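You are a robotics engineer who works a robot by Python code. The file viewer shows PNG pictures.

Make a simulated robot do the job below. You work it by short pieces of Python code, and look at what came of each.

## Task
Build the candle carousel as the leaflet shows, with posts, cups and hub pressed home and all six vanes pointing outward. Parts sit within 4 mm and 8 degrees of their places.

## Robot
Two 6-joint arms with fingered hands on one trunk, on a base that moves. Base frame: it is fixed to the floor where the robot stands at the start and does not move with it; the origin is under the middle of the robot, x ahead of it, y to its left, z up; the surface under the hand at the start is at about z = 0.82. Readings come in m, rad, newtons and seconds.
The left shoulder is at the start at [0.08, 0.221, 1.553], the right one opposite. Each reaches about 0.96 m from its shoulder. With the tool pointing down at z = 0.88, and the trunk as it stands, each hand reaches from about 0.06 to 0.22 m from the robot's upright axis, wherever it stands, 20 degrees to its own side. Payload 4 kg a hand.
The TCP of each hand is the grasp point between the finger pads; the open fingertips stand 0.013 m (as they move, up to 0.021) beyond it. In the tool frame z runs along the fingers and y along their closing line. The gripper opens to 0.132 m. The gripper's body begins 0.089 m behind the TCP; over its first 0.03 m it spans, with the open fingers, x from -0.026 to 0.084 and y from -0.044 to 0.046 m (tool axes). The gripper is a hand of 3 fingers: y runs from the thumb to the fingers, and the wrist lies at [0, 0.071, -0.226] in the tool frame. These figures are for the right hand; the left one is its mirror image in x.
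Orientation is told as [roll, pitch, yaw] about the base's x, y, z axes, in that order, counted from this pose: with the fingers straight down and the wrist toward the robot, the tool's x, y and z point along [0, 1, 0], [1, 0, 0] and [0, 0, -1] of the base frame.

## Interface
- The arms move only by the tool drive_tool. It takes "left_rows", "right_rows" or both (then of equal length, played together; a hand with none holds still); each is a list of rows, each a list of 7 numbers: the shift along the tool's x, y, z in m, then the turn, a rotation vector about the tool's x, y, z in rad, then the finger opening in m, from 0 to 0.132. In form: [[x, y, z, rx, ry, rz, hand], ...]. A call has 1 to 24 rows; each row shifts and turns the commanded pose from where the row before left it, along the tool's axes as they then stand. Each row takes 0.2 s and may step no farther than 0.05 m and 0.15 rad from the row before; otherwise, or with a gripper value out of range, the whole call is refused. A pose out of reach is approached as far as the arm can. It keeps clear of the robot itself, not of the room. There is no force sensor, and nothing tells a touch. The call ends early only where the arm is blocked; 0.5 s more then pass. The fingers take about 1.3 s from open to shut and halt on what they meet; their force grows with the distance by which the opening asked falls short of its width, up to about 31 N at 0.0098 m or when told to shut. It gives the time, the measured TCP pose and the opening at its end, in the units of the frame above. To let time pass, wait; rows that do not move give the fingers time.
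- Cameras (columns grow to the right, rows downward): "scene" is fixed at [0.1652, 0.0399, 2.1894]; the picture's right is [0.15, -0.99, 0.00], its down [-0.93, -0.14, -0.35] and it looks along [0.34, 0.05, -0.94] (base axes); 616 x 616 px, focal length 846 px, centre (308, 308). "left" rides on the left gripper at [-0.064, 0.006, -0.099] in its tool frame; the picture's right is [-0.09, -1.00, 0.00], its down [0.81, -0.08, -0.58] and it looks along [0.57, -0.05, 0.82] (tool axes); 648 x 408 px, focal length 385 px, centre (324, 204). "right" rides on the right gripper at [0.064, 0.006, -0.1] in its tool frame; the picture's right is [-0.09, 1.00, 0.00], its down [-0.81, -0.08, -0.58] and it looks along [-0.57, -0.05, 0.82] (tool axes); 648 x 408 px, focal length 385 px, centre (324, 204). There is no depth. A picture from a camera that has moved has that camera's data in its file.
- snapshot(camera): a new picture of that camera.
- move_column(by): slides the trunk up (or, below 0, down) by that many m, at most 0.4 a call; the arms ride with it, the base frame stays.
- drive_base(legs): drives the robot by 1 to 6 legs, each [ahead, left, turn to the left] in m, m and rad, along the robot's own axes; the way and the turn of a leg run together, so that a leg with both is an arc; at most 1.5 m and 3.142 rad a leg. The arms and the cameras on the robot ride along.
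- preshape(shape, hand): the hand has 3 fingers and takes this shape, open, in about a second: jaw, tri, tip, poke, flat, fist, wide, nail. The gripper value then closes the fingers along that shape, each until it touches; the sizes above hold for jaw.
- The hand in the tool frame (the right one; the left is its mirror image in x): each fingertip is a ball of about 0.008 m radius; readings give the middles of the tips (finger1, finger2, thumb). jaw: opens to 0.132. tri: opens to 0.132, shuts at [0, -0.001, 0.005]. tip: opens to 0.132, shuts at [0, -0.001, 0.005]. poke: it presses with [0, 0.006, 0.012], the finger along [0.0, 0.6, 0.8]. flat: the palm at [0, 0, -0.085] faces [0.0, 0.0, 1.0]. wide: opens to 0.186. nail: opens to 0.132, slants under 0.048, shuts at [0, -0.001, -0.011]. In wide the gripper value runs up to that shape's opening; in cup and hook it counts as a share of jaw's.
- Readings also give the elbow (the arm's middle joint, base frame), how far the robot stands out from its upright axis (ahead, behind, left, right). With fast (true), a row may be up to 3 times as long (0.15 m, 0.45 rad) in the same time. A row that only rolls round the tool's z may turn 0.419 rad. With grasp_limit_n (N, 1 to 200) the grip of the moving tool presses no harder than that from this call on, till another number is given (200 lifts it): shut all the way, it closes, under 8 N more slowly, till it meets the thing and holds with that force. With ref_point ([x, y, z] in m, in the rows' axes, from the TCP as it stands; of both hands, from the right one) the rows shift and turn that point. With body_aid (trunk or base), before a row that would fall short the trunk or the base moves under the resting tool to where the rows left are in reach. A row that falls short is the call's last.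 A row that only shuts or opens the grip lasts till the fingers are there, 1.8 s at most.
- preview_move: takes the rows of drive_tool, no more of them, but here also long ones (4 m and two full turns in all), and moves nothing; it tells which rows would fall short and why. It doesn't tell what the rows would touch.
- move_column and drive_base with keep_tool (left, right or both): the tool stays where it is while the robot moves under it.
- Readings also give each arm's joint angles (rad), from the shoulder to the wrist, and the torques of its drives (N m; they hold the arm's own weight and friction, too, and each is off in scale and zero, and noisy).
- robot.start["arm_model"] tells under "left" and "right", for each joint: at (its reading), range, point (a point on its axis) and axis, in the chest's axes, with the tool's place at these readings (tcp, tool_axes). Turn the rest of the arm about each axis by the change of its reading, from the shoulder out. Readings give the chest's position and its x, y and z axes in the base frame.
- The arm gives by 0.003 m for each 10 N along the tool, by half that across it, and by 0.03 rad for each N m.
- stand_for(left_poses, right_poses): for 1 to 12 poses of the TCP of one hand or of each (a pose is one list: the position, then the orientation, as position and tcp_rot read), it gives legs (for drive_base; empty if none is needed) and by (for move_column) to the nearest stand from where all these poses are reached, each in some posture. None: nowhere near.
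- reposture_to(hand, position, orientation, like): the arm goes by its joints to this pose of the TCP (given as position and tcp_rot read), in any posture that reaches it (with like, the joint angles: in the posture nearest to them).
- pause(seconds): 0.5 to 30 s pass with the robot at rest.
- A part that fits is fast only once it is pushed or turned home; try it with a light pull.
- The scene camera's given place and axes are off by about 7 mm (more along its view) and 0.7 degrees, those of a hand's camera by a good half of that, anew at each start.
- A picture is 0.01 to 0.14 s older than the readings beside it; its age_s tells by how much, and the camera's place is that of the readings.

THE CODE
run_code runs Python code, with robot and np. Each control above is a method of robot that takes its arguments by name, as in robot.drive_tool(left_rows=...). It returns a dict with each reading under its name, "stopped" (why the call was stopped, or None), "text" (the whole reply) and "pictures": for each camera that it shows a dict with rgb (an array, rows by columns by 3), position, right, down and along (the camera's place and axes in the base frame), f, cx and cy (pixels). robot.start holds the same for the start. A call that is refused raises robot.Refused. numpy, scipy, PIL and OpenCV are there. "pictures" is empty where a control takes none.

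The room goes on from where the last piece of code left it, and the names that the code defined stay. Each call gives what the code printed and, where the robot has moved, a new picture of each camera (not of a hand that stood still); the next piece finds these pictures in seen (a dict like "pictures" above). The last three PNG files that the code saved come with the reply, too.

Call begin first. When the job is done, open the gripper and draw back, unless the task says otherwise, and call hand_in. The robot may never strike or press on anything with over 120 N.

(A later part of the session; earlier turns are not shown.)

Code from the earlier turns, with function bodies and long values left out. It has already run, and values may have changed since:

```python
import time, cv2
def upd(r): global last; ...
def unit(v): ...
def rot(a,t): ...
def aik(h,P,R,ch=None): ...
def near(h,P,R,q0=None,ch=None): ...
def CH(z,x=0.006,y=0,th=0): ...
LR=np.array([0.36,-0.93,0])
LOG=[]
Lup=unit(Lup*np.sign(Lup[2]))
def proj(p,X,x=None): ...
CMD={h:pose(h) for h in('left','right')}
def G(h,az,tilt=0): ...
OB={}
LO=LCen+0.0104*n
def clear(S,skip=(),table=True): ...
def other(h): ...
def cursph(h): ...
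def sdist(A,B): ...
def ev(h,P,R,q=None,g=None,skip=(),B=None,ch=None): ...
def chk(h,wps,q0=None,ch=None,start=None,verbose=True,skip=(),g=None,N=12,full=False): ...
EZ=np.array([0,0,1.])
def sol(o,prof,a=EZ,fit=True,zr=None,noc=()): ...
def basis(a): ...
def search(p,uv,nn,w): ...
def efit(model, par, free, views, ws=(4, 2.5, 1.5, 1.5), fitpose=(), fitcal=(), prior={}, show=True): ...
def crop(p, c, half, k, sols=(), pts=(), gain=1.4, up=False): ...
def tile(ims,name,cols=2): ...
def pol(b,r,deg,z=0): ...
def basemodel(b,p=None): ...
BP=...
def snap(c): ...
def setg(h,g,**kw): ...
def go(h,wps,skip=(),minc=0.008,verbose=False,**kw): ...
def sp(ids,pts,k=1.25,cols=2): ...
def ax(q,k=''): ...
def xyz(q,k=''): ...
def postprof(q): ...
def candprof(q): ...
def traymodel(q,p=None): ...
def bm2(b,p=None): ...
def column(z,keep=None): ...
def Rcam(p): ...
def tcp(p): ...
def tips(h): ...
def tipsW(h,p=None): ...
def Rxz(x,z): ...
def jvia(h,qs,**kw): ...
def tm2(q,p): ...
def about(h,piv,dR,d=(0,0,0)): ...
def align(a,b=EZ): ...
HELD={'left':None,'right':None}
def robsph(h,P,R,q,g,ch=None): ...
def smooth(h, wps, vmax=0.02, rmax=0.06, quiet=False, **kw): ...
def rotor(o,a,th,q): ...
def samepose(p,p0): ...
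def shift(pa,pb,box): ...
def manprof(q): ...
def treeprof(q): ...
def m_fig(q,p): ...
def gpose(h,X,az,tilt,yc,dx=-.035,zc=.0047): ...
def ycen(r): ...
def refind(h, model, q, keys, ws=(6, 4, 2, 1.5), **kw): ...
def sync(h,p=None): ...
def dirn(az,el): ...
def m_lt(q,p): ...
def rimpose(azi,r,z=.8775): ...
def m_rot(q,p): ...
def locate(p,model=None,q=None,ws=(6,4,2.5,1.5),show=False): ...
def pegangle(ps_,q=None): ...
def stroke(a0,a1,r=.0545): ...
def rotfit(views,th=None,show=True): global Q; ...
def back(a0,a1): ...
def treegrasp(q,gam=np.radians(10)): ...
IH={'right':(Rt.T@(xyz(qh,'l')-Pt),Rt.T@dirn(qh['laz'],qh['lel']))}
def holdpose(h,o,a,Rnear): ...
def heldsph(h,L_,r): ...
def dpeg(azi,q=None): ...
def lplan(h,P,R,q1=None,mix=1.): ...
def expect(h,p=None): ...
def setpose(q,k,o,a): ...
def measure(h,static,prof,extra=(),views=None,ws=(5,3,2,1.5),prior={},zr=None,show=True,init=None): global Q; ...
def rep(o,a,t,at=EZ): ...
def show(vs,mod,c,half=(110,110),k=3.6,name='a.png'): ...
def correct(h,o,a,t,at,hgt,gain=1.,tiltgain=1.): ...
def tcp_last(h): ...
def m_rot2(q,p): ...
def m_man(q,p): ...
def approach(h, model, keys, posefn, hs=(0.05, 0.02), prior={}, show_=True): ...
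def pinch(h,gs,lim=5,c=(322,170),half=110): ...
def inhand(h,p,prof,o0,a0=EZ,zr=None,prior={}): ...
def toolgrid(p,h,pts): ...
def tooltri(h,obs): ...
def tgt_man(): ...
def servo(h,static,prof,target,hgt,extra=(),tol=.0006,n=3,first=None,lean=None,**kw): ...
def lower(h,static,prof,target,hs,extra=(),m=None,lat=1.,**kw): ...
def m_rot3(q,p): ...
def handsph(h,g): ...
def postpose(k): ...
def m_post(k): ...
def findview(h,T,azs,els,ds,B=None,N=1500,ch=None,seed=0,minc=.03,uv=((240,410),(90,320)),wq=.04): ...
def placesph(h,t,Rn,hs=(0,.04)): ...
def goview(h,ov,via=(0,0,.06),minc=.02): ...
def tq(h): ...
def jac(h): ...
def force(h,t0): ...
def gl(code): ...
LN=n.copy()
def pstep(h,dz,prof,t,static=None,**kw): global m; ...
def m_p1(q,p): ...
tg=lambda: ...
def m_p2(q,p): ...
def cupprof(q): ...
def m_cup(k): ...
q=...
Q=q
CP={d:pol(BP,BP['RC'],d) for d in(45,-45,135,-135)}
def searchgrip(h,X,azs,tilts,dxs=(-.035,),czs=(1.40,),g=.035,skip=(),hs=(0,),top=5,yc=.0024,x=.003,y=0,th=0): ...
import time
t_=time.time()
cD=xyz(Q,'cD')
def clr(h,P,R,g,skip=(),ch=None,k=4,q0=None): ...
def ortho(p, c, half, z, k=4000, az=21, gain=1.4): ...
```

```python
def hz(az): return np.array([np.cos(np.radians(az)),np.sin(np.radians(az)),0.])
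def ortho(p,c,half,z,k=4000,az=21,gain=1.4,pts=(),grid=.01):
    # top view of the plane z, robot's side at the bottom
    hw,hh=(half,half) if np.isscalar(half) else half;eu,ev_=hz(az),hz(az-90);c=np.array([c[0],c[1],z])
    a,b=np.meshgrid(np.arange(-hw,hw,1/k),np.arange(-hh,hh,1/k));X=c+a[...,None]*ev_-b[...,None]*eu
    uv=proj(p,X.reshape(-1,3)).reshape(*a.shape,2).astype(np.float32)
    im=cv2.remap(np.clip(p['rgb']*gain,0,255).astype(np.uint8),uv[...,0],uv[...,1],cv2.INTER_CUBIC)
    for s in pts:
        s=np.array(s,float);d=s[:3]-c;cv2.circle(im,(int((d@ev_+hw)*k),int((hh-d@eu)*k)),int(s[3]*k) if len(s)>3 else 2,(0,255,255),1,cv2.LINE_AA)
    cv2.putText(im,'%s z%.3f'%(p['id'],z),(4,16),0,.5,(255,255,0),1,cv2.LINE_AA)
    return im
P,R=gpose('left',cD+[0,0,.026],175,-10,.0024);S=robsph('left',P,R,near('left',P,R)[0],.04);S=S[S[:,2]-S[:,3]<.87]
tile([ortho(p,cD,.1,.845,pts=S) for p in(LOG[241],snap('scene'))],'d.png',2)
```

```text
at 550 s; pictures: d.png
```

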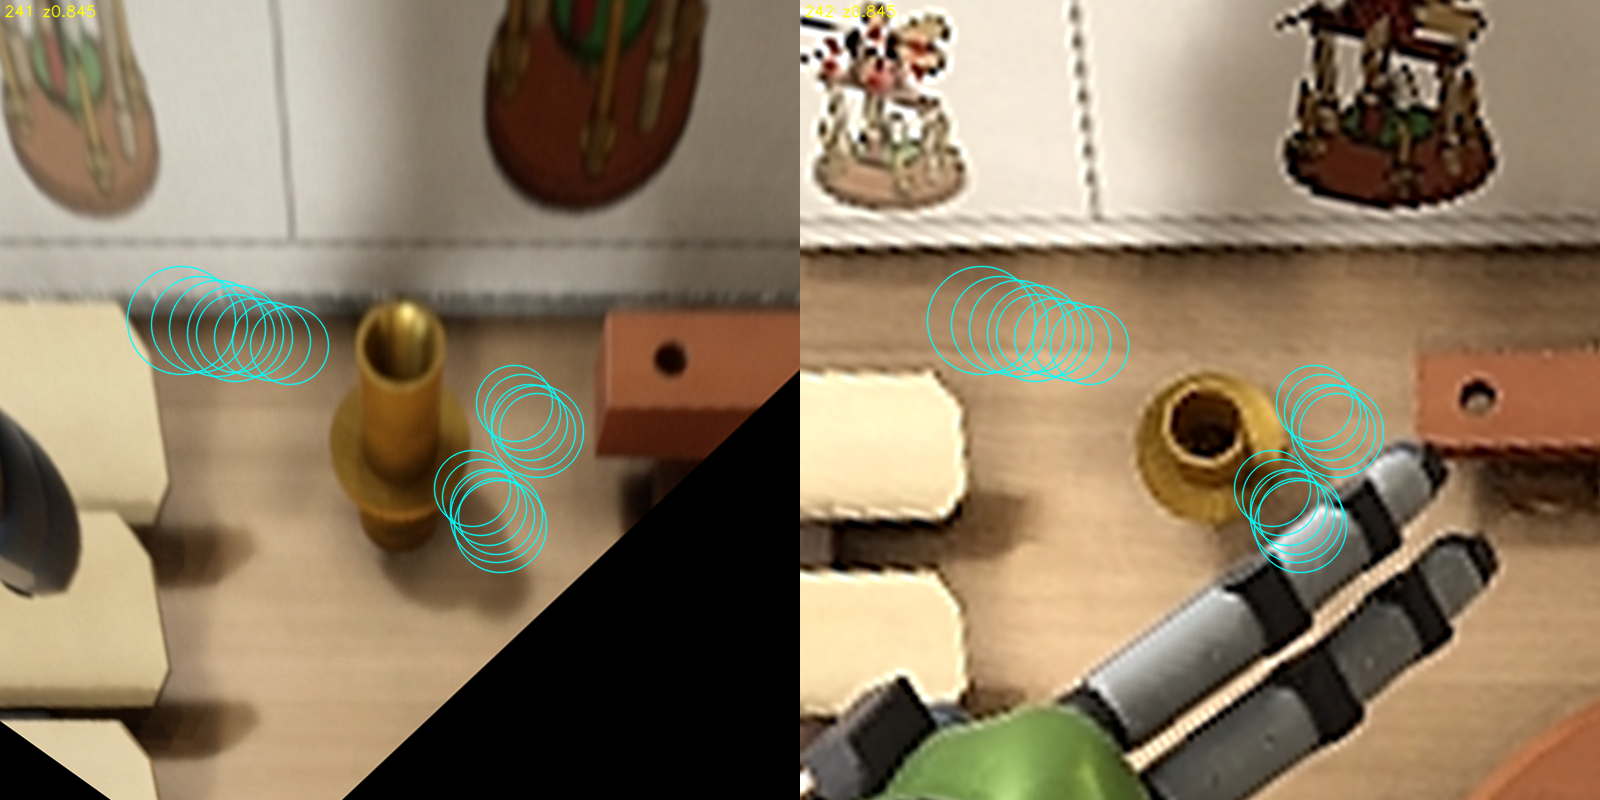

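```python
P,R=CMD['left'];go('left',[(P+[0,0,.03],R)],minc=.015)
column(1.50,'both')
def cuppose(k,h,az,tl=-10,zc=.0262): return lambda q:gpose(h,xyz(q,k)+[0,0,zc],az,tl,.0025)
pf=cuppose('cD','left',180);Pg,Rg=pf(Q)
setg('left',.07)
W=lplan('left',Pg+[0,0,.09],Rg);print(chk('left',W,verbose=False,full=True,N=2))
go('left',W,minc=.02,step=.025,rstep=.08)
setg('left',.036)
Pg,Rg,q,p=approach('left',m_cup('cD'),['cDx','cDy','cDz'],pf,hs=(.07,.04),prior=dict(cDx=.006,cDy=.006,cDz=.003))
print(Pg);tile([crop(p,(324,204),(324,204),1.6,m_cup('cD')(q,p))],'a.png',1)
```

```text
left t 550.9 P [0.5128 0.2878 0.971 ] err mm [1.7 1.4 0.5] mrad [-0.  3. -5.] open 0.1318 q [ 0.12 -0.15  2.24 -0.36 -1.71 -0.88] cz 1.4033
left t 552.9 P [0.5133 0.2885 0.9688] err mm [ 2.2  2.1 -1.7] mrad [-1.  1. -5.] open 0.1318 q [ 0.12 -0.22  2.01 -0.36 -1.43 -0.77] cz 1.4978
right t 552.9 P [ 0.5974 -0.0997  1.1   ] err mm [-2.6  0.3  0. ] mrad [2. 1. 2.] open 0.0504 q [-0.11  0.36  1.81  0.67 -1.78  1.98] cz 1.4978
(0.4749092103314432, (0.043, 'postL'), np.float64(0.04979091270168301))
left t 559.3 P [0.5915 0.3205 0.9422] err mm [ 0.4  0.9 -0.7] mrad [ 3. -0. -2.] open 0.0696 q [ 0.08  0.24  1.51 -0.65 -1.53 -1.64] cz 1.4971
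n [213] med [0.33]
cDx=592.02(0.15) cDy=316.90(0.04) cDz=823.15(0.32)
off [-1.4406 -2.0531 -0.9091]
n [213] med [0.28]
cDx=591.63(0.14) cDy=316.75(0.03) cDz=822.34(0.24)
off [-1.8338 -1.5716  0.4919]
[0.589  0.3178 0.8536]
at 563 s; pictures: scene, left, a.png
```

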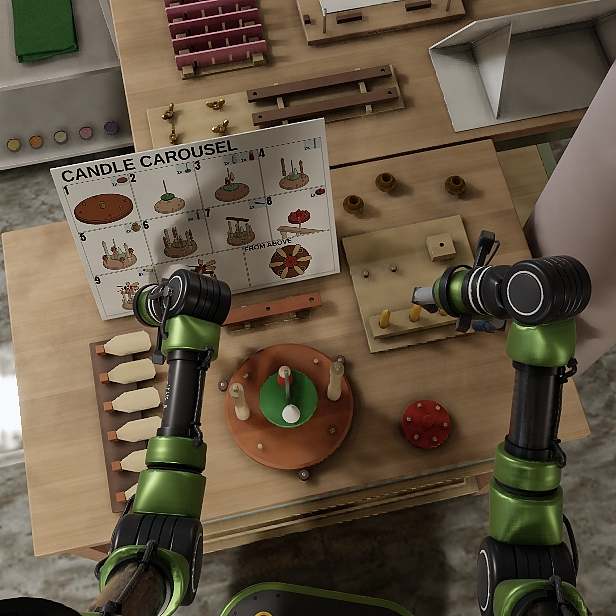

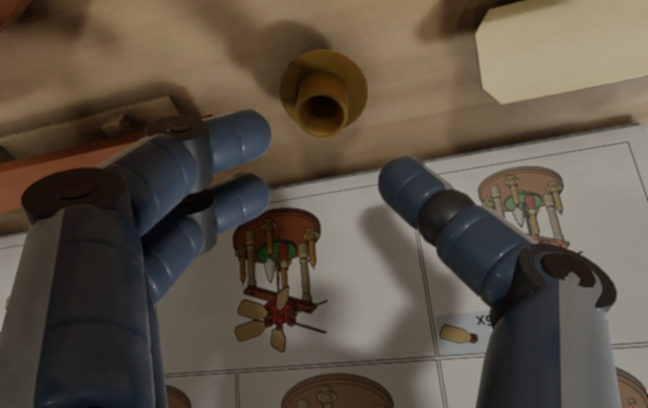

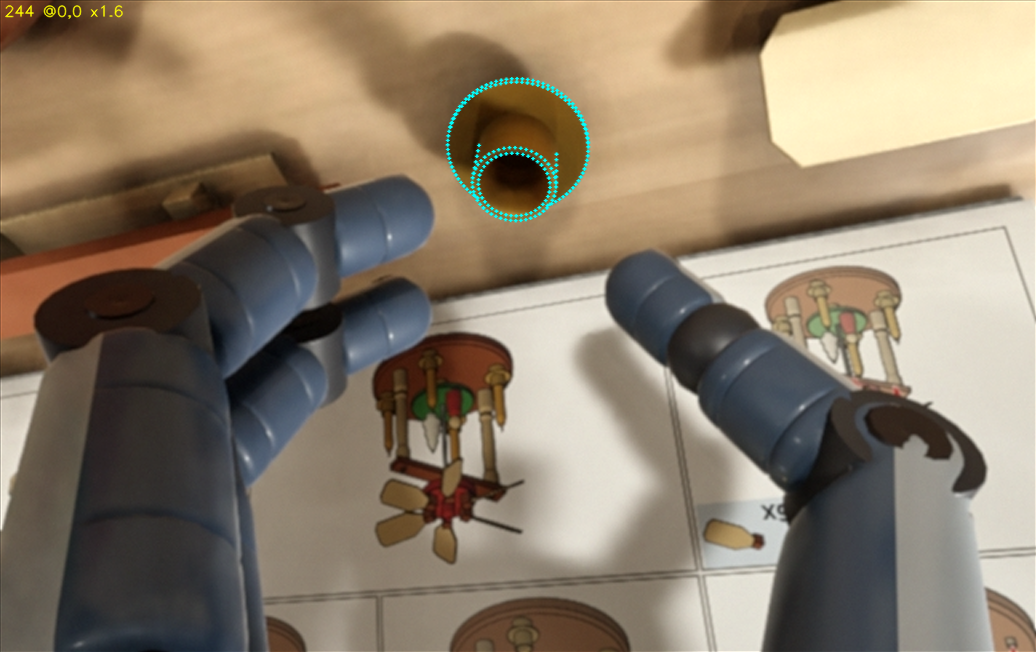

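```python
smooth('left',[(Pg+[0,0,.015],Rg)],vmax=.008,quiet=True);p=snap('left')
vs=[LOG[240],LOG[241],LOG[236],LOG[243],LOG[244],p]
q=efit(m_cup('cD'),q,['cDx','cDy','cDz','uR','uh1','uh2','uF','ur','uH','ui'],vs,ws=(4,2.5,2,1.5,1.5),fitpose=[v for v in vs if v['id']!=236],prior=dict(cDz=.004,uh1=.002,uh2=.002,ui=.001))
print([np.round(v['dp'][:3]*1e3,1) for v in vs])
Q=q;d=pf(q)[0]-tcp(p)[0];print(d*1e3)
tile([crop(v,xyz(q,'cD')+[0,0,.016],(70,70),3.6,m_cup('cD')(q,v)) for v in vs],'c.png',3)
```

```text
n [215, 203, 94, 220, 216, 248] med [0.27, 0.31, 0.36, 0.24, 0.24, 0.32]
cDx=592.00(0.66) cDy=316.95(0.15) cDz=822.01(0.50) uR=11.48(0.12) uh1=13.58(0.16) uh2=15.38(0.16) uF=18.53(0.08) ur=10.40(0.05) uH=31.86(0.19) ui=8.78(0.05)
[array([0.6, 0.4, 0.8]), array([0.5, 0.1, 1.1]), array([-1. ,  1.2,  1.5]), array([-0.4,  0.1, -0.4]), array([0. , 0.2, 0.1]), array([ 0.4, -0.2,  0.3])]
[  0.8691   0.4772 -16.3185]
at 564 s; pictures: scene, left, c.png
```

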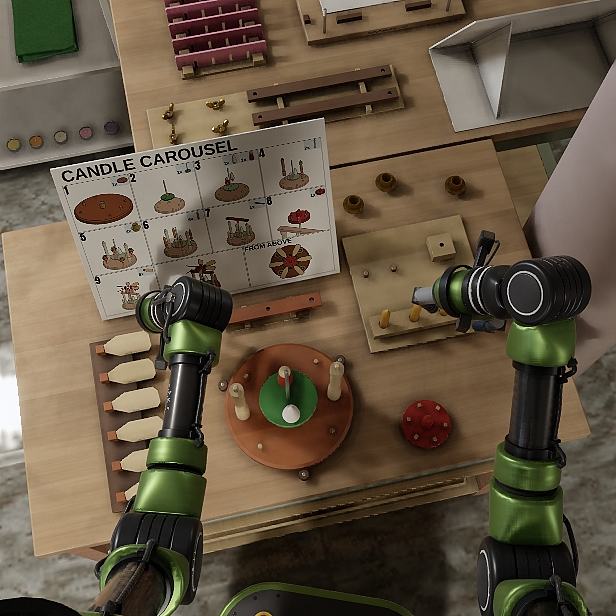

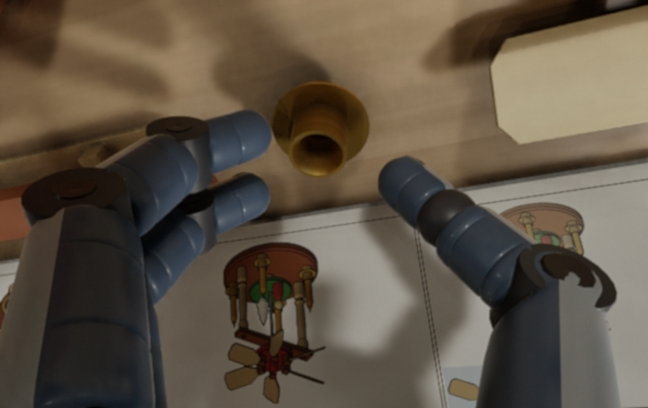

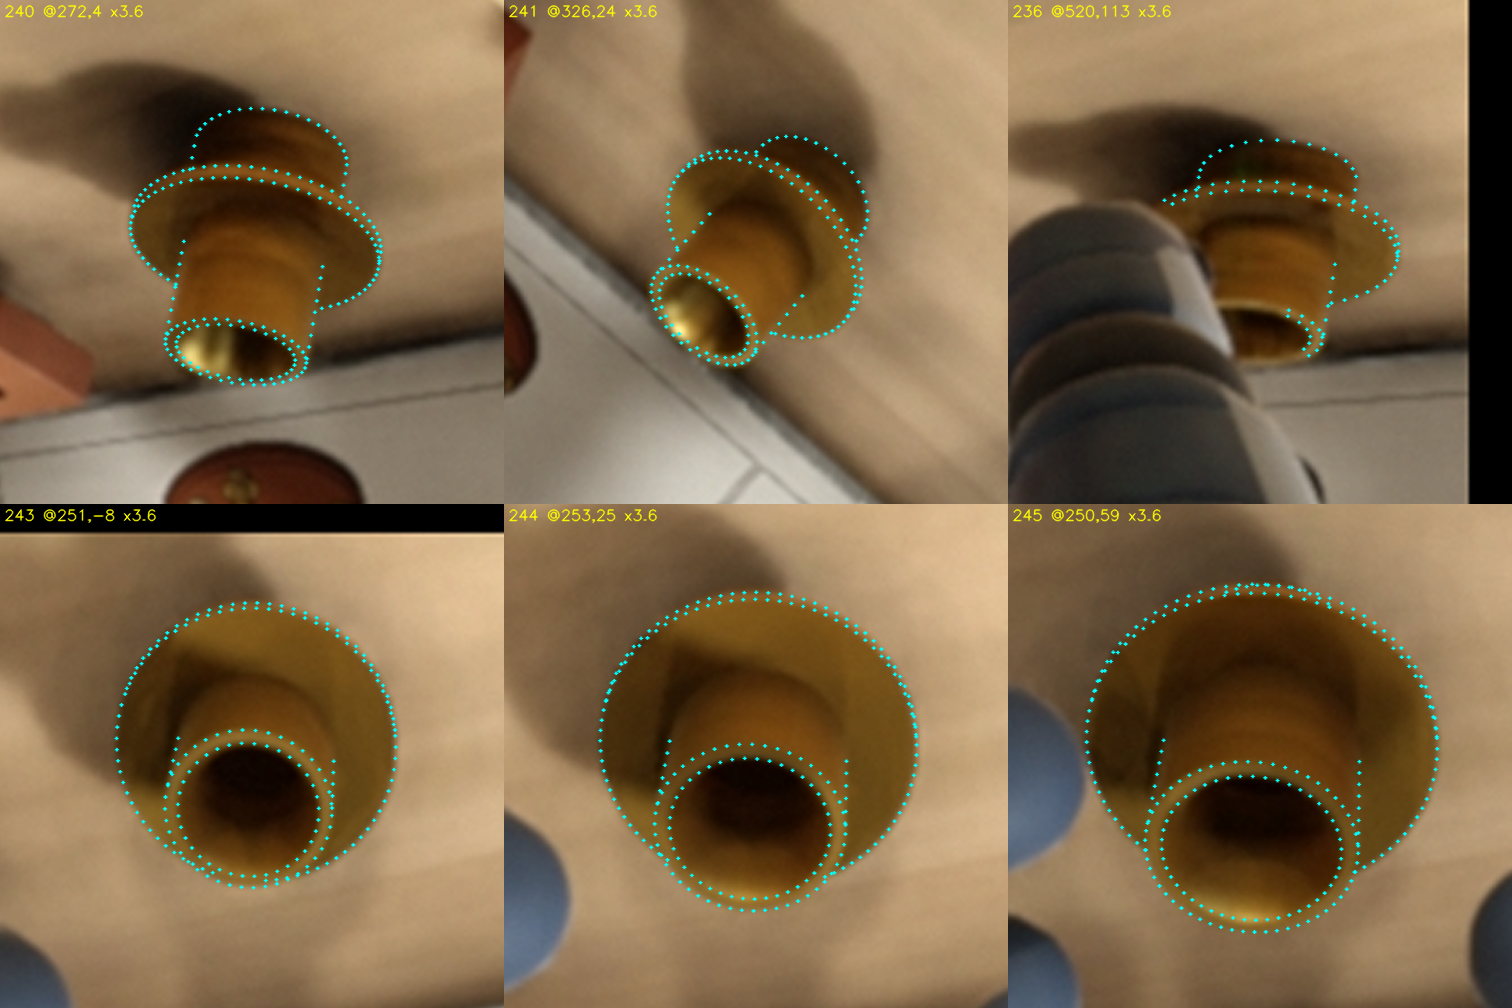

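```python
pf=cuppose('cD','left',180,zc=.027)
def final(h,model,keys,pf,q,prior,tol=.0007):
    for i in range(3):
        p=snap(h);q=efit(model,q,keys,[p],ws=(7,4,2.5,1.5),prior=prior,show=False);d=pf(q)[0]-tcp(p)[0];print('to go',np.round(d*1e3,1))
        if np.linalg.norm(d)<tol: break
        assert np.linalg.norm(d[:2])<.006 and abs(d[2])<.05
        smooth(h,[(CMD[h][0]+d,CMD[h][1])],vmax=.006,quiet=True)
    return q,p
q,p=final('left',m_cup('cD'),['cDx','cDy','cDz'],pf,Q,dict(cDx=.003,cDy=.003,cDz=.002))
p=pinch('left',(.028,.022,.018,.014,.010),lim=5)
setg('left',.004,grasp_limit_n=10);upd(robot.pause(seconds=.5));tips('left')
CNOC=(2,5,8)
_sol0=sol
def sol(o,prof,a=EZ,fit=True,zr=None,noc=()):
    if len(prof)==9 and abs(prof[3][1]-.0185)<.001 and not noc: noc=CNOC
    return dict(o=np.array(o,float),a=unit(a),prof=np.array(prof,float),fit=fit,zr=zr,noc=noc)
p1=snap('left');qq,mod=inhand('left',p1,cupprof,xyz(q,'cD'))
smooth('left',[(CMD['left'][0]+[0,0,.015],CMD['left'][1])],vmax=.004)
p2=snap('left');qq,mod=inhand('left',p2,cupprof,*expect('left',p2))
tile([crop(p,(324,160),(130,110),3.,mod(qq,p) if p is p2 else ()) for p in(p1,p2)],'a.png',2)
```

```text
to go [  1.    0.5 -15.7]
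to go [ 0.2 -1.   0.2]
to go [-0.  -0.4  0.3]
left open 0.0278 tips [[-11.2, 21.2, 5.4], [11.8, 21.2, 4.3], [0.5, -23.8, 4.0]]
left open 0.0209 tips [[-12.3, 18.5, 4.2], [11.7, 19.0, 5.6], [0.6, -20.1, 3.7]]
left open 0.017 tips [[-12.0, 16.5, 4.9], [12.4, 17.1, 5.1], [-0.4, -18.7, 4.7]]
left open 0.014 tips [[-11.8, 15.3, 5.4], [12.0, 14.9, 5.4], [0.2, -17.6, 3.9]]
left open 0.0135 tips [[-12.1, 13.5, 5.0], [12.6, 14.0, 5.1], [0.1, -15.3, 4.0]]
left open 0.0125 tips [[-11.8, 13.5, 5.0], [12.6, 14.0, 5.1], [0.0, -13.9, 3.8]]
n [163] med [0.4]
hx=592.72(0.17) hy=319.50(0.16) hz=821.57(0.25) ha=-40.02(3.73) hb=-30.51(5.63)
in hand [-3.6443  0.2892 30.0888] [ 0.1329  0.0631 -0.9891]
left t 575.4 P [0.5926 0.3198 0.8679] err mm [ 2.5  2.5 -0.3] mrad [ 2.  1. -0.] open 0.0125 q [ 0.08  0.25  1.28 -0.67 -1.36 -1.5 ] cz 1.4971
n [150] med [0.47]
hx=594.86(0.20) hy=319.14(0.18) hz=836.38(0.27) ha=-67.29(4.13) hb=-45.15(6.16)
in hand [-2.106  -0.3189 31.221 ] [ 0.1069  0.0796 -0.9911]
at 575 s; pictures: scene, left, a.png
```

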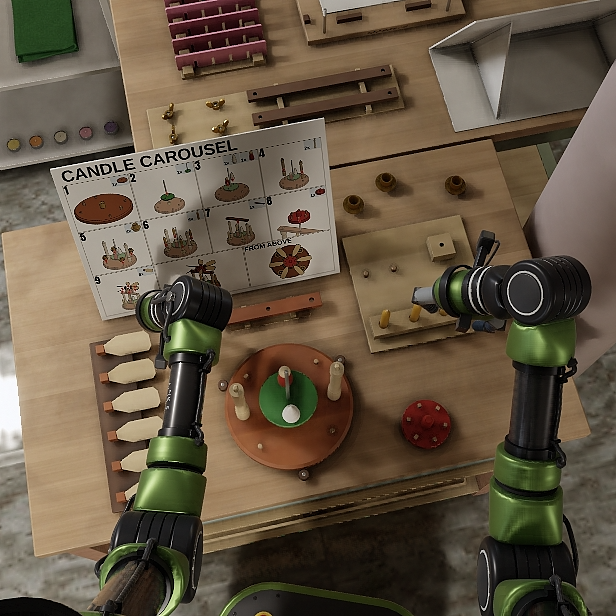

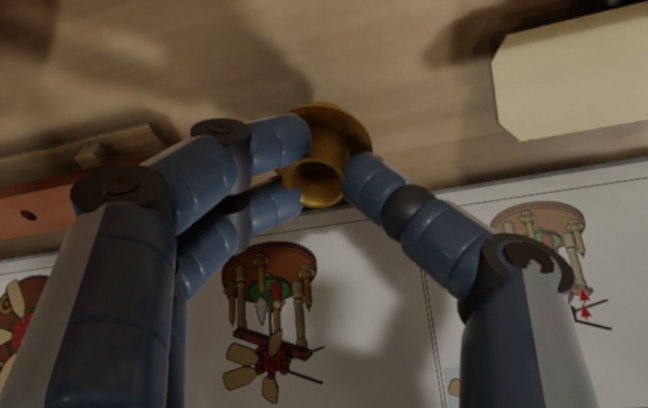

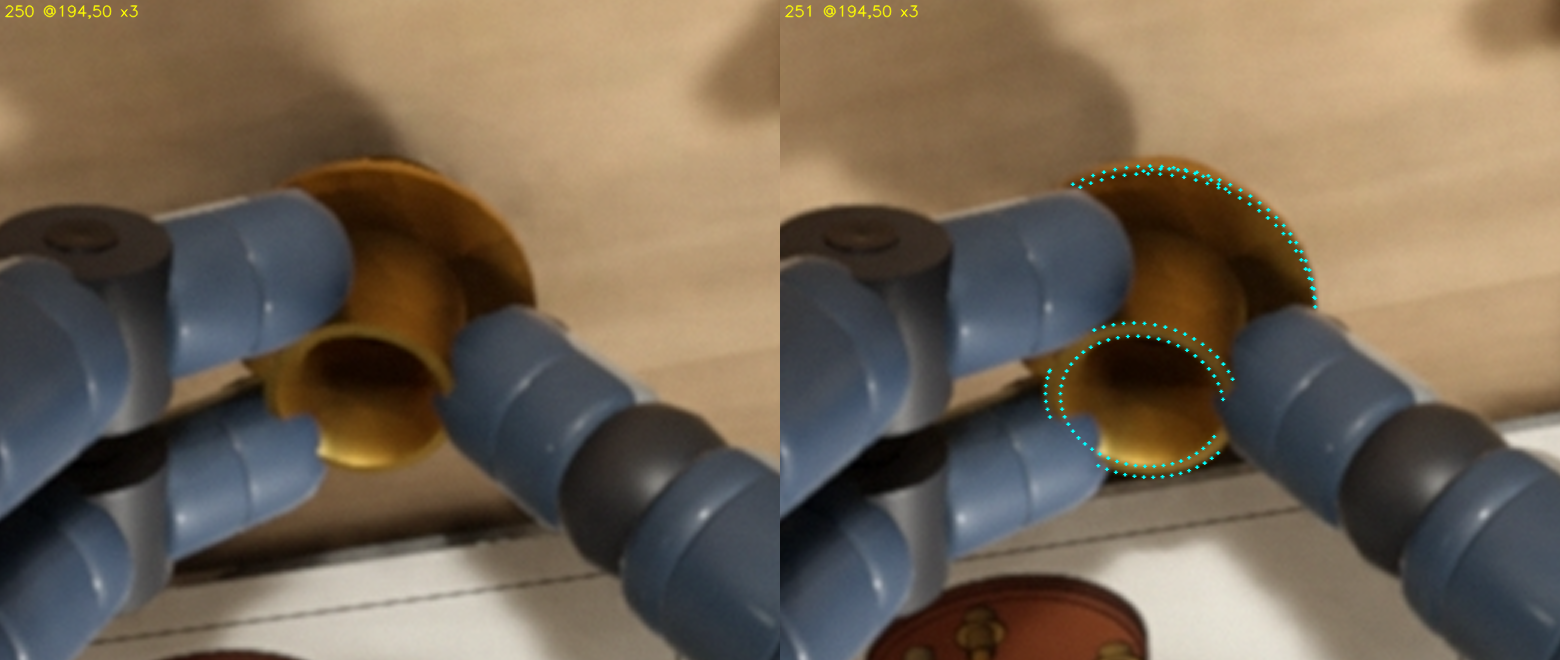

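```python
Pt,Rt=tcp(p2);best=[]
for ax_ in(-.1,0,.1):
    for ay_ in(.05,.15):
        a=Rt@unit([ax_,ay_,-1]);top=xyz(qq,'h')+ax(qq,'h')*Q['uH'];o=top-a*Q['uH']
        q2,mod=inhand('left',p2,cupprof,o,a,prior=dict(ha=.2,hb=.2,hx=.01,hy=.01,hz=.005));best.append(q2)
tile([crop(p2,(324,160),(85,85),3.,mod(q2,p2)) for q2 in best],'a.png',3)
```

```text
n [143] med [0.47]
hx=594.19(0.23) hy=318.94(0.21) hz=839.20(0.27) ha=-105.50(5.59) hb=-36.42(7.04)
in hand [-2.2735 -0.0174 28.3365] [ 0.0692  0.071  -0.9951]
n [143] med [0.46]
hx=594.27(0.23) hy=319.00(0.21) hz=839.14(0.27) ha=-106.33(5.57) hb=-38.21(7.05)
in hand [-2.2043 -0.0781 28.4045] [ 0.0684  0.0728 -0.995 ]
n [150] med [0.42]
hx=594.93(0.19) hy=319.23(0.18) hz=836.61(0.26) ha=-73.66(3.83) hb=-48.41(6.34)
in hand [-1.9986 -0.4054 31.001 ] [ 0.1006  0.0828 -0.9915]
n [149] med [0.42]
hx=594.95(0.19) hy=319.22(0.18) hz=836.51(0.26) ha=-72.15(3.91) hb=-47.63(6.33)
in hand [-1.9962 -0.3907 31.1033] [ 0.1021  0.0821 -0.9914]
n [146] med [0.47]
hx=595.08(0.20) hy=319.25(0.18) hz=836.11(0.28) ha=-67.51(4.12) hb=-48.26(6.35)
in hand [-1.9331 -0.4385 31.5242] [ 0.1067  0.0827 -0.9908]
n [149] med [0.44]
hx=594.97(0.19) hy=319.22(0.18) hz=836.43(0.27) ha=-71.14(3.95) hb=-47.60(6.33)
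in hand [-1.9879 -0.3945 31.185 ] [ 0.1031  0.082  -0.9913]
at 575 s; pictures: a.png
```

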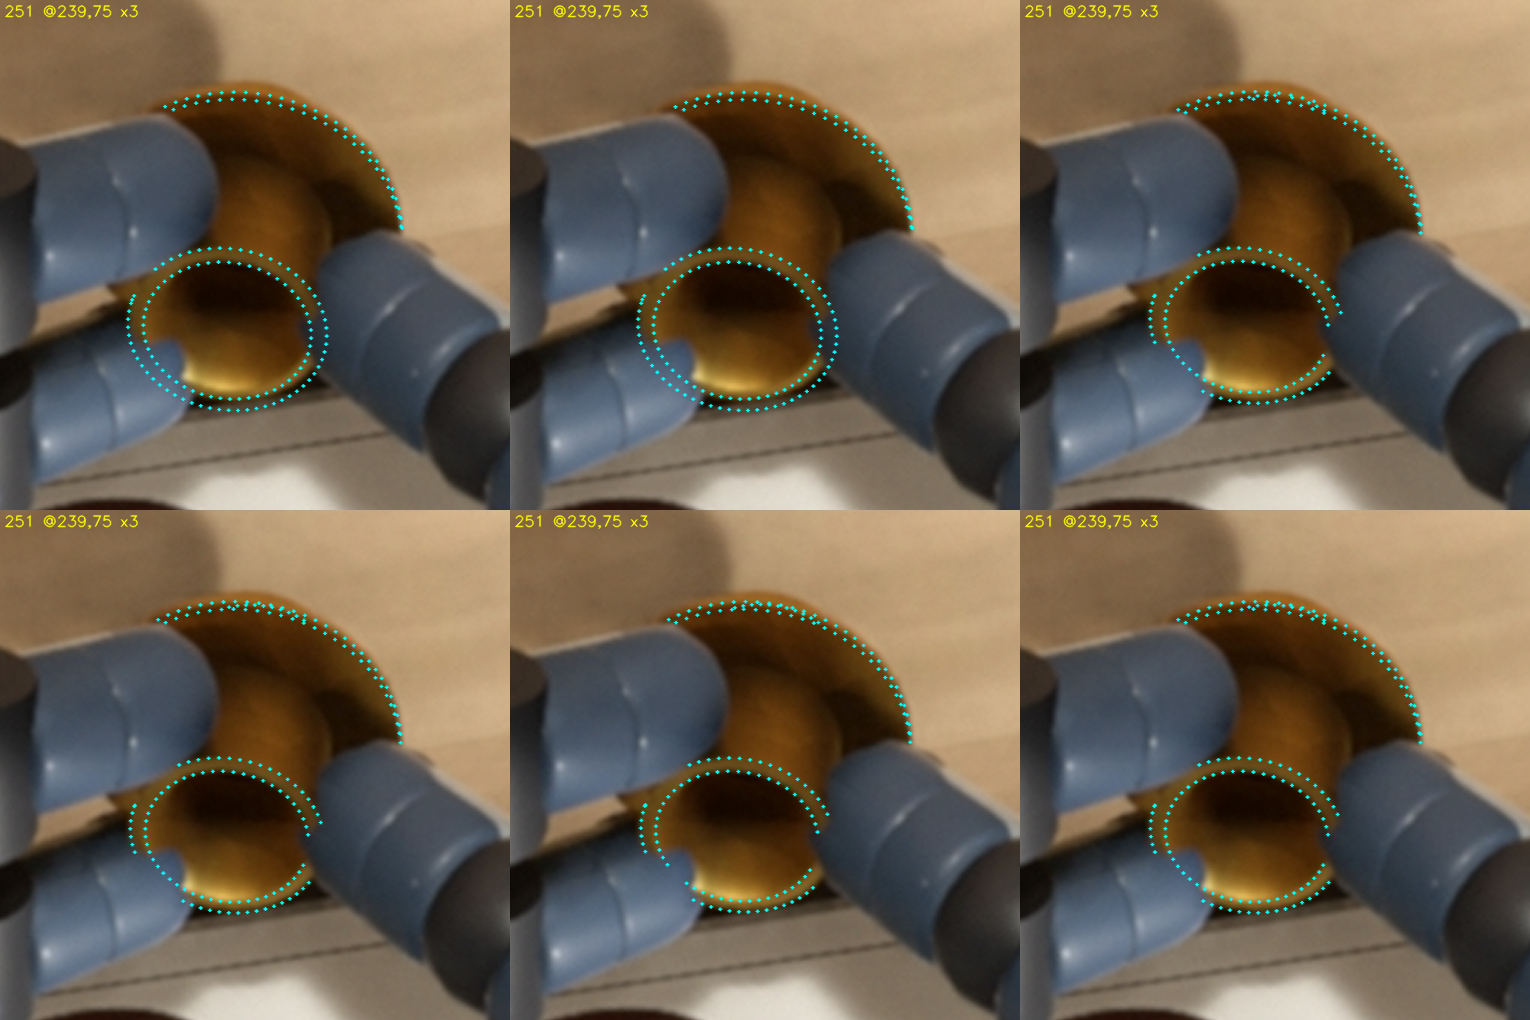

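```python
best=[]
for ax_ in(.25,.35,.45):
    for ay_ in(.05,.15):
        a=Rt@unit([ax_,ay_,-1]);top=xyz(qq,'h')+ax(qq,'h')*Q['uH'];o=top-a*Q['uH']
        q2,mod=inhand('left',p2,cupprof,o,a,prior=dict(ha=.2,hb=.2,hx=.01,hy=.01,hz=.005));best.append(q2)
tile([crop(p2,(324,160),(85,85),3.,mod(q2,p2)) for q2 in best],'b.png',3)
```

```text
n [165] med [0.32]
hx=592.38(0.16) hy=318.32(0.16) hz=837.40(0.23) ha=-22.92(3.40) hb=-19.79(5.43)
in hand [-4.3706  0.5545 29.819 ] [ 0.1509  0.0541 -0.9871]
n [166] med [0.37]
hx=592.42(0.16) hy=318.32(0.16) hz=837.36(0.23) ha=-23.03(3.47) hb=-19.74(5.52)
in hand [-4.3401  0.5499 29.8645] [ 0.1507  0.0541 -0.9871]
n [164] med [0.32]
hx=592.37(0.16) hy=318.33(0.16) hz=837.40(0.23) ha=-22.87(3.41) hb=-20.05(5.44)
in hand [-4.3769  0.5461 29.8111] [ 0.1509  0.0544 -0.9871]
n [165] med [0.36]
hx=592.40(0.16) hy=318.34(0.16) hz=837.36(0.23) ha=-22.47(3.46) hb=-20.12(5.46)
in hand [-4.3541  0.5378 29.8616] [ 0.1513  0.0545 -0.987 ]
n [166] med [0.33]
hx=592.38(0.16) hy=318.33(0.16) hz=837.39(0.23) ha=-22.75(3.41) hb=-20.13(5.44)
in hand [-4.3697  0.5429 29.8237] [ 0.151   0.0545 -0.987 ]
n [163] med [0.39]
hx=592.47(0.16) hy=318.25(0.16) hz=837.27(0.23) ha=-20.38(3.68) hb=-17.00(5.47)
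in hand [-4.3072  0.6217 29.9636] [ 0.1534  0.0513 -0.9868]
at 575 s; pictures: b.png
```

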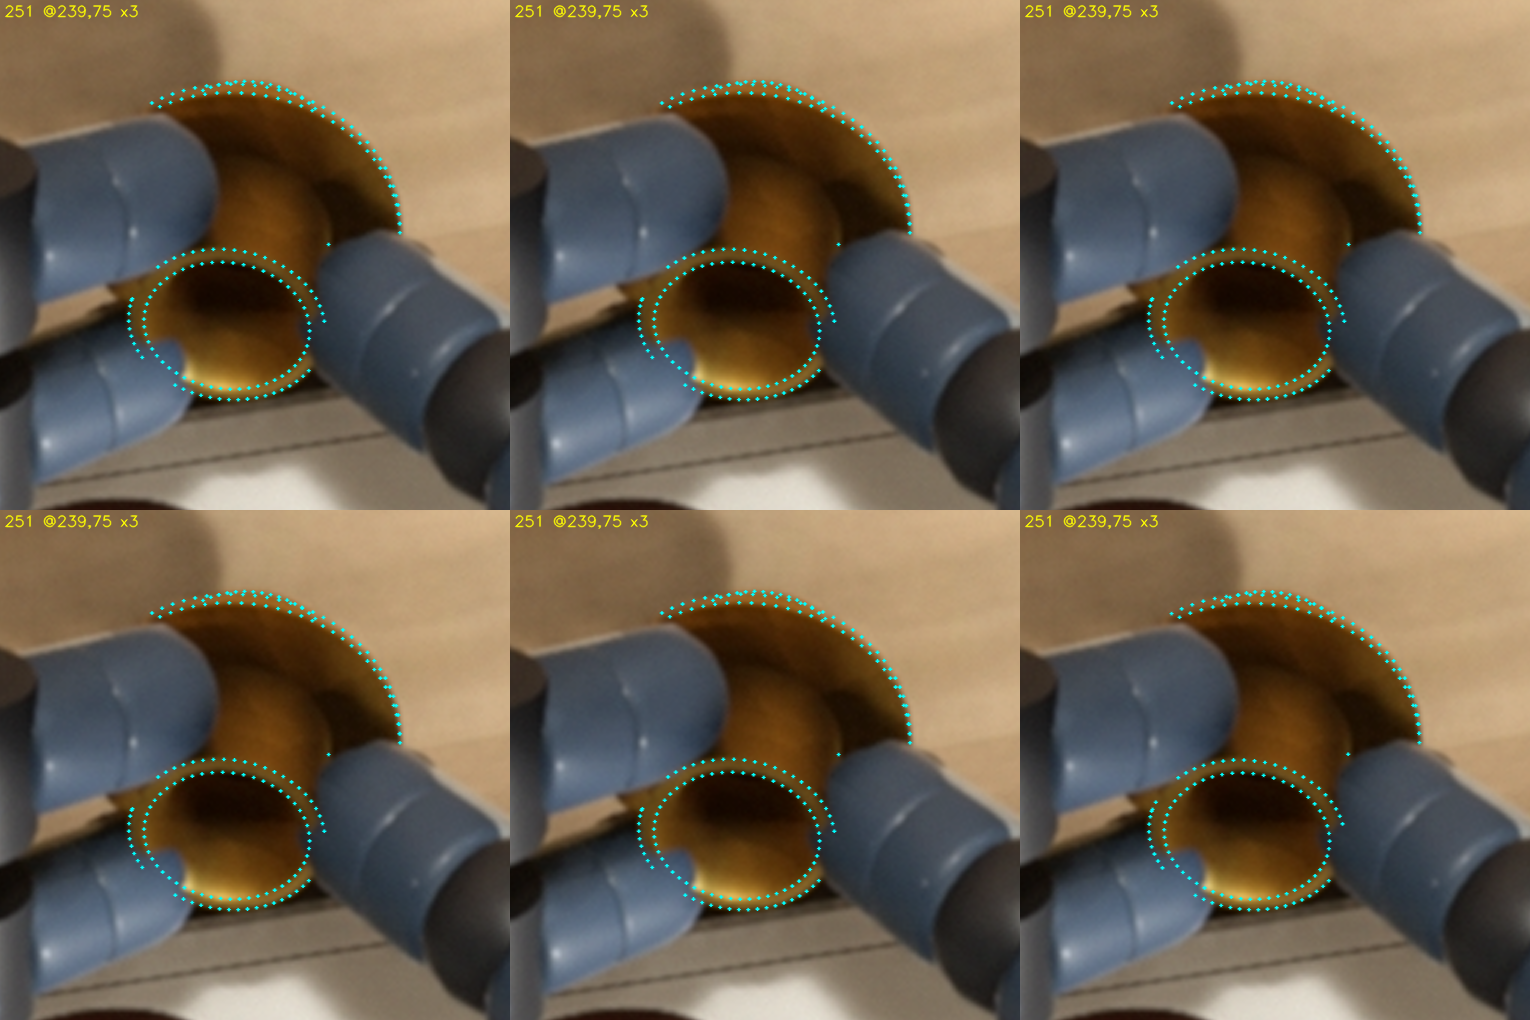

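```python
IH['left']=(np.array([-4.37,.55,29.82])*1e-3,unit([.151,.0543,-.987]))
def heldcup(h):
    oh,ah=IH[h];HELD[h]=np.array([[*(oh+ah*.0115),.012],[*(oh+ah*.022),.011]]+[[*(oh+ah*.0145+.013*(np.cos(t)*basis(ah)[0]+np.sin(t)*basis(ah)[1])),.006] for t in np.arange(8)*np.pi/4])
heldcup('left');OB.pop('cupD')
smooth('left',[(CMD['left'][0]+[-.01,0,.07],CMD['left'][1])],vmax=.012)
Rn=G('left',167,-10)@rot([1,0,0],-.035)
for az in(160,165,170,175):
    Rn=G('left',az,-10)@rot([1,0,0],-.035);print(az,[clr('left',*holdpose('left',CP[135]+[0,0,hh],EZ,Rn),.035,('base','peg135'),k=3) for hh in(0,.04)])
Rn=G('left',167,-10)@rot([1,0,0],-.035)
ov=findview('right',CP[135]+[0,0,.008],(60,150),(10,35),(.17,.28),B=placesph('left',CP[135],Rn),N=3000,minc=.03,uv=((250,400),(60,280)))
```

```text
left t 577.9 P [0.584  0.3193 0.9392] err mm [3.9 2.  1. ] mrad [ 2.  1. -0.] open 0.0126 q [ 0.08  0.22  1.53 -0.65 -1.53 -1.63] cz 1.4971
160 [(array([-0.35, -0.2 ,  1.81, -0.65, -1.49, -1.51]), 0.52, [('postL', 14), ('rotor', 17), ('tree', 22)]), (array([-0.35, -0.2 ,  1.93, -0.64, -1.58, -1.58]), 0.43, [('postL', 14), ('tree', 21), ('rotor', 23)])]
165 [(array([-0.35, -0.19,  1.8 , -0.66, -1.55, -1.43]), 0.46, [('rotor', 15), ('postL', 18), ('tree', 19)]), (array([-0.35, -0.19,  1.92, -0.66, -1.64, -1.5 ]), 0.37, [('postL', 18), ('tree', 19), ('rotor', 23)])]
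170 [(array([-0.36, -0.17,  1.79, -0.66, -1.6 , -1.36]), 0.4, [('rotor', 13), ('tree', 17), ('postL', 20)]), (array([-0.36, -0.17,  1.91, -0.67, -1.7 , -1.43]), 0.31, [('tree', 17), ('postL', 21), ('rotor', 23)])]
175 [(array([-0.37, -0.16,  1.78, -0.66, -1.66, -1.28]), 0.35, [('rotor', 11), ('tree', 14), ('postL', 19)]), (array([-0.37, -0.16,  1.89, -0.67, -1.75, -1.36]), 0.25, [('tree', 14), ('rotor', 23), ('postL', 25)])]
-0.02 [0.4057 0.0276 0.9189] [-0.08 -0.13  1.44  1.64 -1.52  1.08] (0.046, 'base') (100, 32, 0.26, 288, 71)
-0.03 [0.3849 0.042  0.9033] [-0.15 -0.18  1.46  1.03 -1.56 -0.64] (0.052, 'other') (63, 32, 0.24, 290, 101)
-0.04 [0.4429 0.0176 0.9279] [-0.04  0.05  1.26  1.64 -1.63  1.27] (0.046, 'peg-135') (113, 29, 0.27, 297, 86)
at 578 s; pictures: scene, left
```

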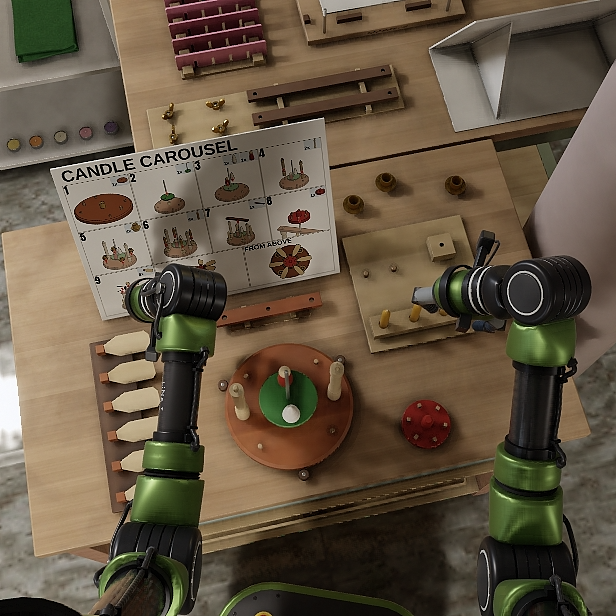

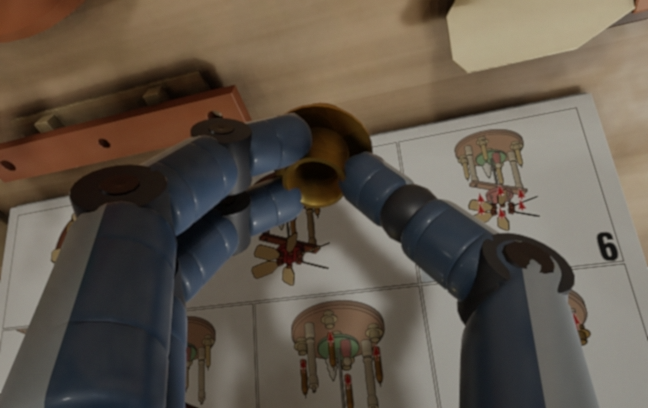

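```python
setg('right',.132)
goview('right',ov,minc=.03)
t=CP[135]
W=[holdpose('left',x,EZ,R_) for x,R_ in[([.50,.31,.92],G('left',175,-10)),([.40,.25,.92],Rn),(t+[-.012,0,.06],Rn)]]
go('left',W,verbose=True,minc=.018,step=.02)
smooth('left',[holdpose('left',t+[0,0,.028],EZ,Rn)],vmax=.01)
def cmeasure(h,static,**kw): return measure(h,static,cupprof,**kw)
m=measure('left',m_p2,cupprof,ws=(5,3,2,1.5),prior=dict(ha=.02,hb=.02));rep(m[0],m[1],t);print(IH['left'])
show(m[2],m[3],t+[0,0,.02],half=(130,100),k=3.)
```

```text
view (63, 32, 0.24, 290, 101) (0.21263537570196345, (0.038, 'postR'), np.float64(0.09611625526849388))
right t 586.7 P [0.3829 0.0437 0.9034] err mm [-2.   1.7  0.1] mrad [ 4. -1.  3.] open 0.1319 q [-0.15 -0.19  1.47  1.03 -1.56 -0.64] cz 1.4986
wp [0.5    0.3122 0.9501] q [ 0.09  0.02  1.81 -0.61 -1.56 -1.77] margin 0.45 min 0.45 jump 0.03 clear (0.062, 'vane1')
wp [0.4003 0.2522 0.9501] q [-0.06 -0.27  2.09 -0.61 -1.56 -1.76] margin 0.45 min 0.44 jump 0.03 clear (0.034, 'postL')
wp [0.4068 0.1601 0.9334] q [-0.37 -0.2   1.99 -0.67 -1.71 -1.5 ] margin 0.3 min 0.3 jump 0.03 clear (0.031, 'postL')
left t 590.3 P [0.4107 0.1613 0.933 ] err mm [ 3.9  1.2 -0.4] mrad [ 0. -4.  2.] open 0.0117 q [-0.37 -0.21  2.   -0.67 -1.71 -1.5 ] cz 1.4977
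left t 592.0 P [0.4214 0.1619 0.9004] err mm [ 2.6  1.8 -1. ] mrad [ 0. -1. -1.] open 0.0117 q [-0.35 -0.18  1.88 -0.66 -1.63 -1.45] cz 1.4977
n [617, 772] med [0.45, 0.34]
hx=422.86(0.12) hy=159.49(0.14) hz=869.53(0.09) ha=-37.51(3.65) hb=8.84(4.45)
height 26.2 lateral [4.35 1.53 0.  ] tilt mrad [-37.   9.]
(array([-0.0028, -0.0001,  0.0312]), array([ 0.1142,  0.0539, -0.992 ]))
at 592 s; pictures: scene, right, left, a.png
```

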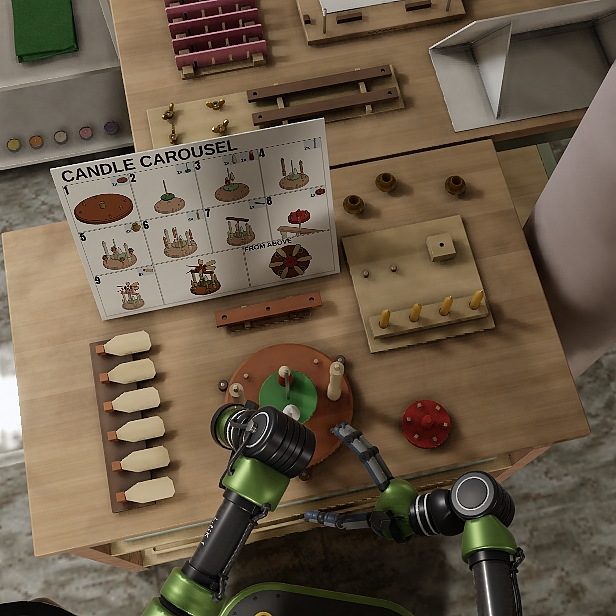

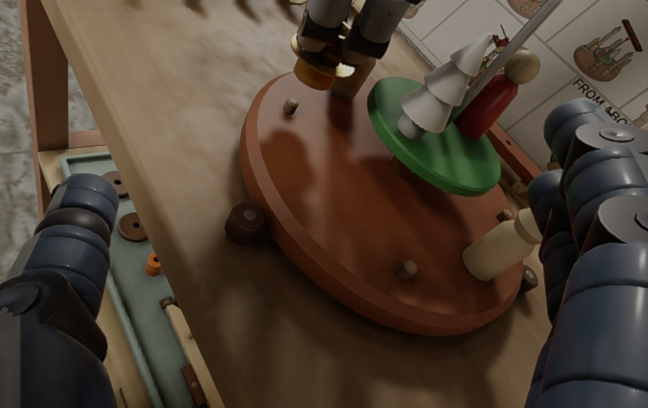

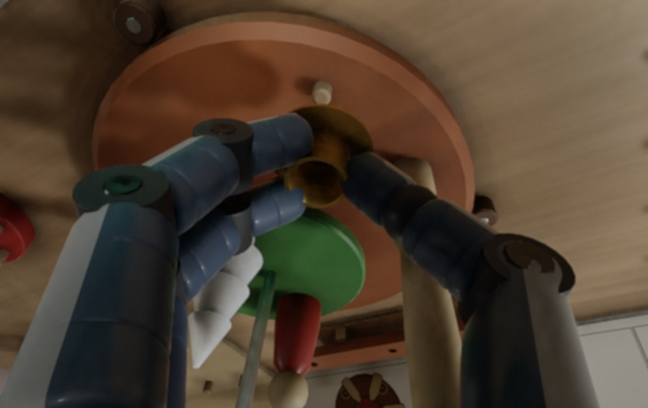

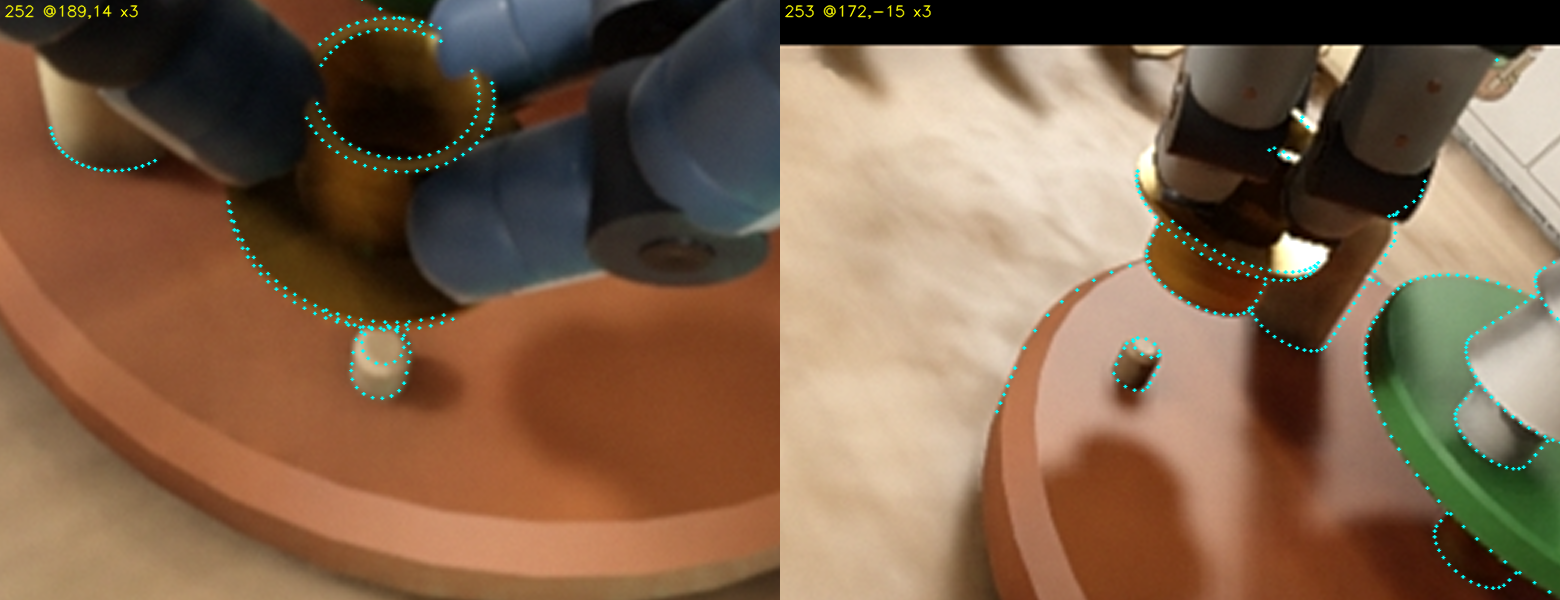

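```python
tg=lambda:(t,EZ)
m=servo('left',m_p2,cupprof,tg,.013,first=m,tol=.0005,prior=dict(ha=.02,hb=.02));print(IH['left'])
show(m[2],m[3],t+[0,0,.02],half=(75,75),k=5.)
```

```text
height 26.2 lateral [4.35 1.53 0.  ] tilt mrad [-37.   9.]
height 12.8 lateral [-0.63 -0.1   0.  ] tilt mrad [-1.  1.]
height 13.2 lateral [ 0.33 -0.26  0.  ] tilt mrad [-1. -1.]
(array([-0.0027, -0.0001,  0.0314]), array([ 0.1118,  0.055 , -0.9922]))
at 594 s; pictures: scene, left, a.png
```

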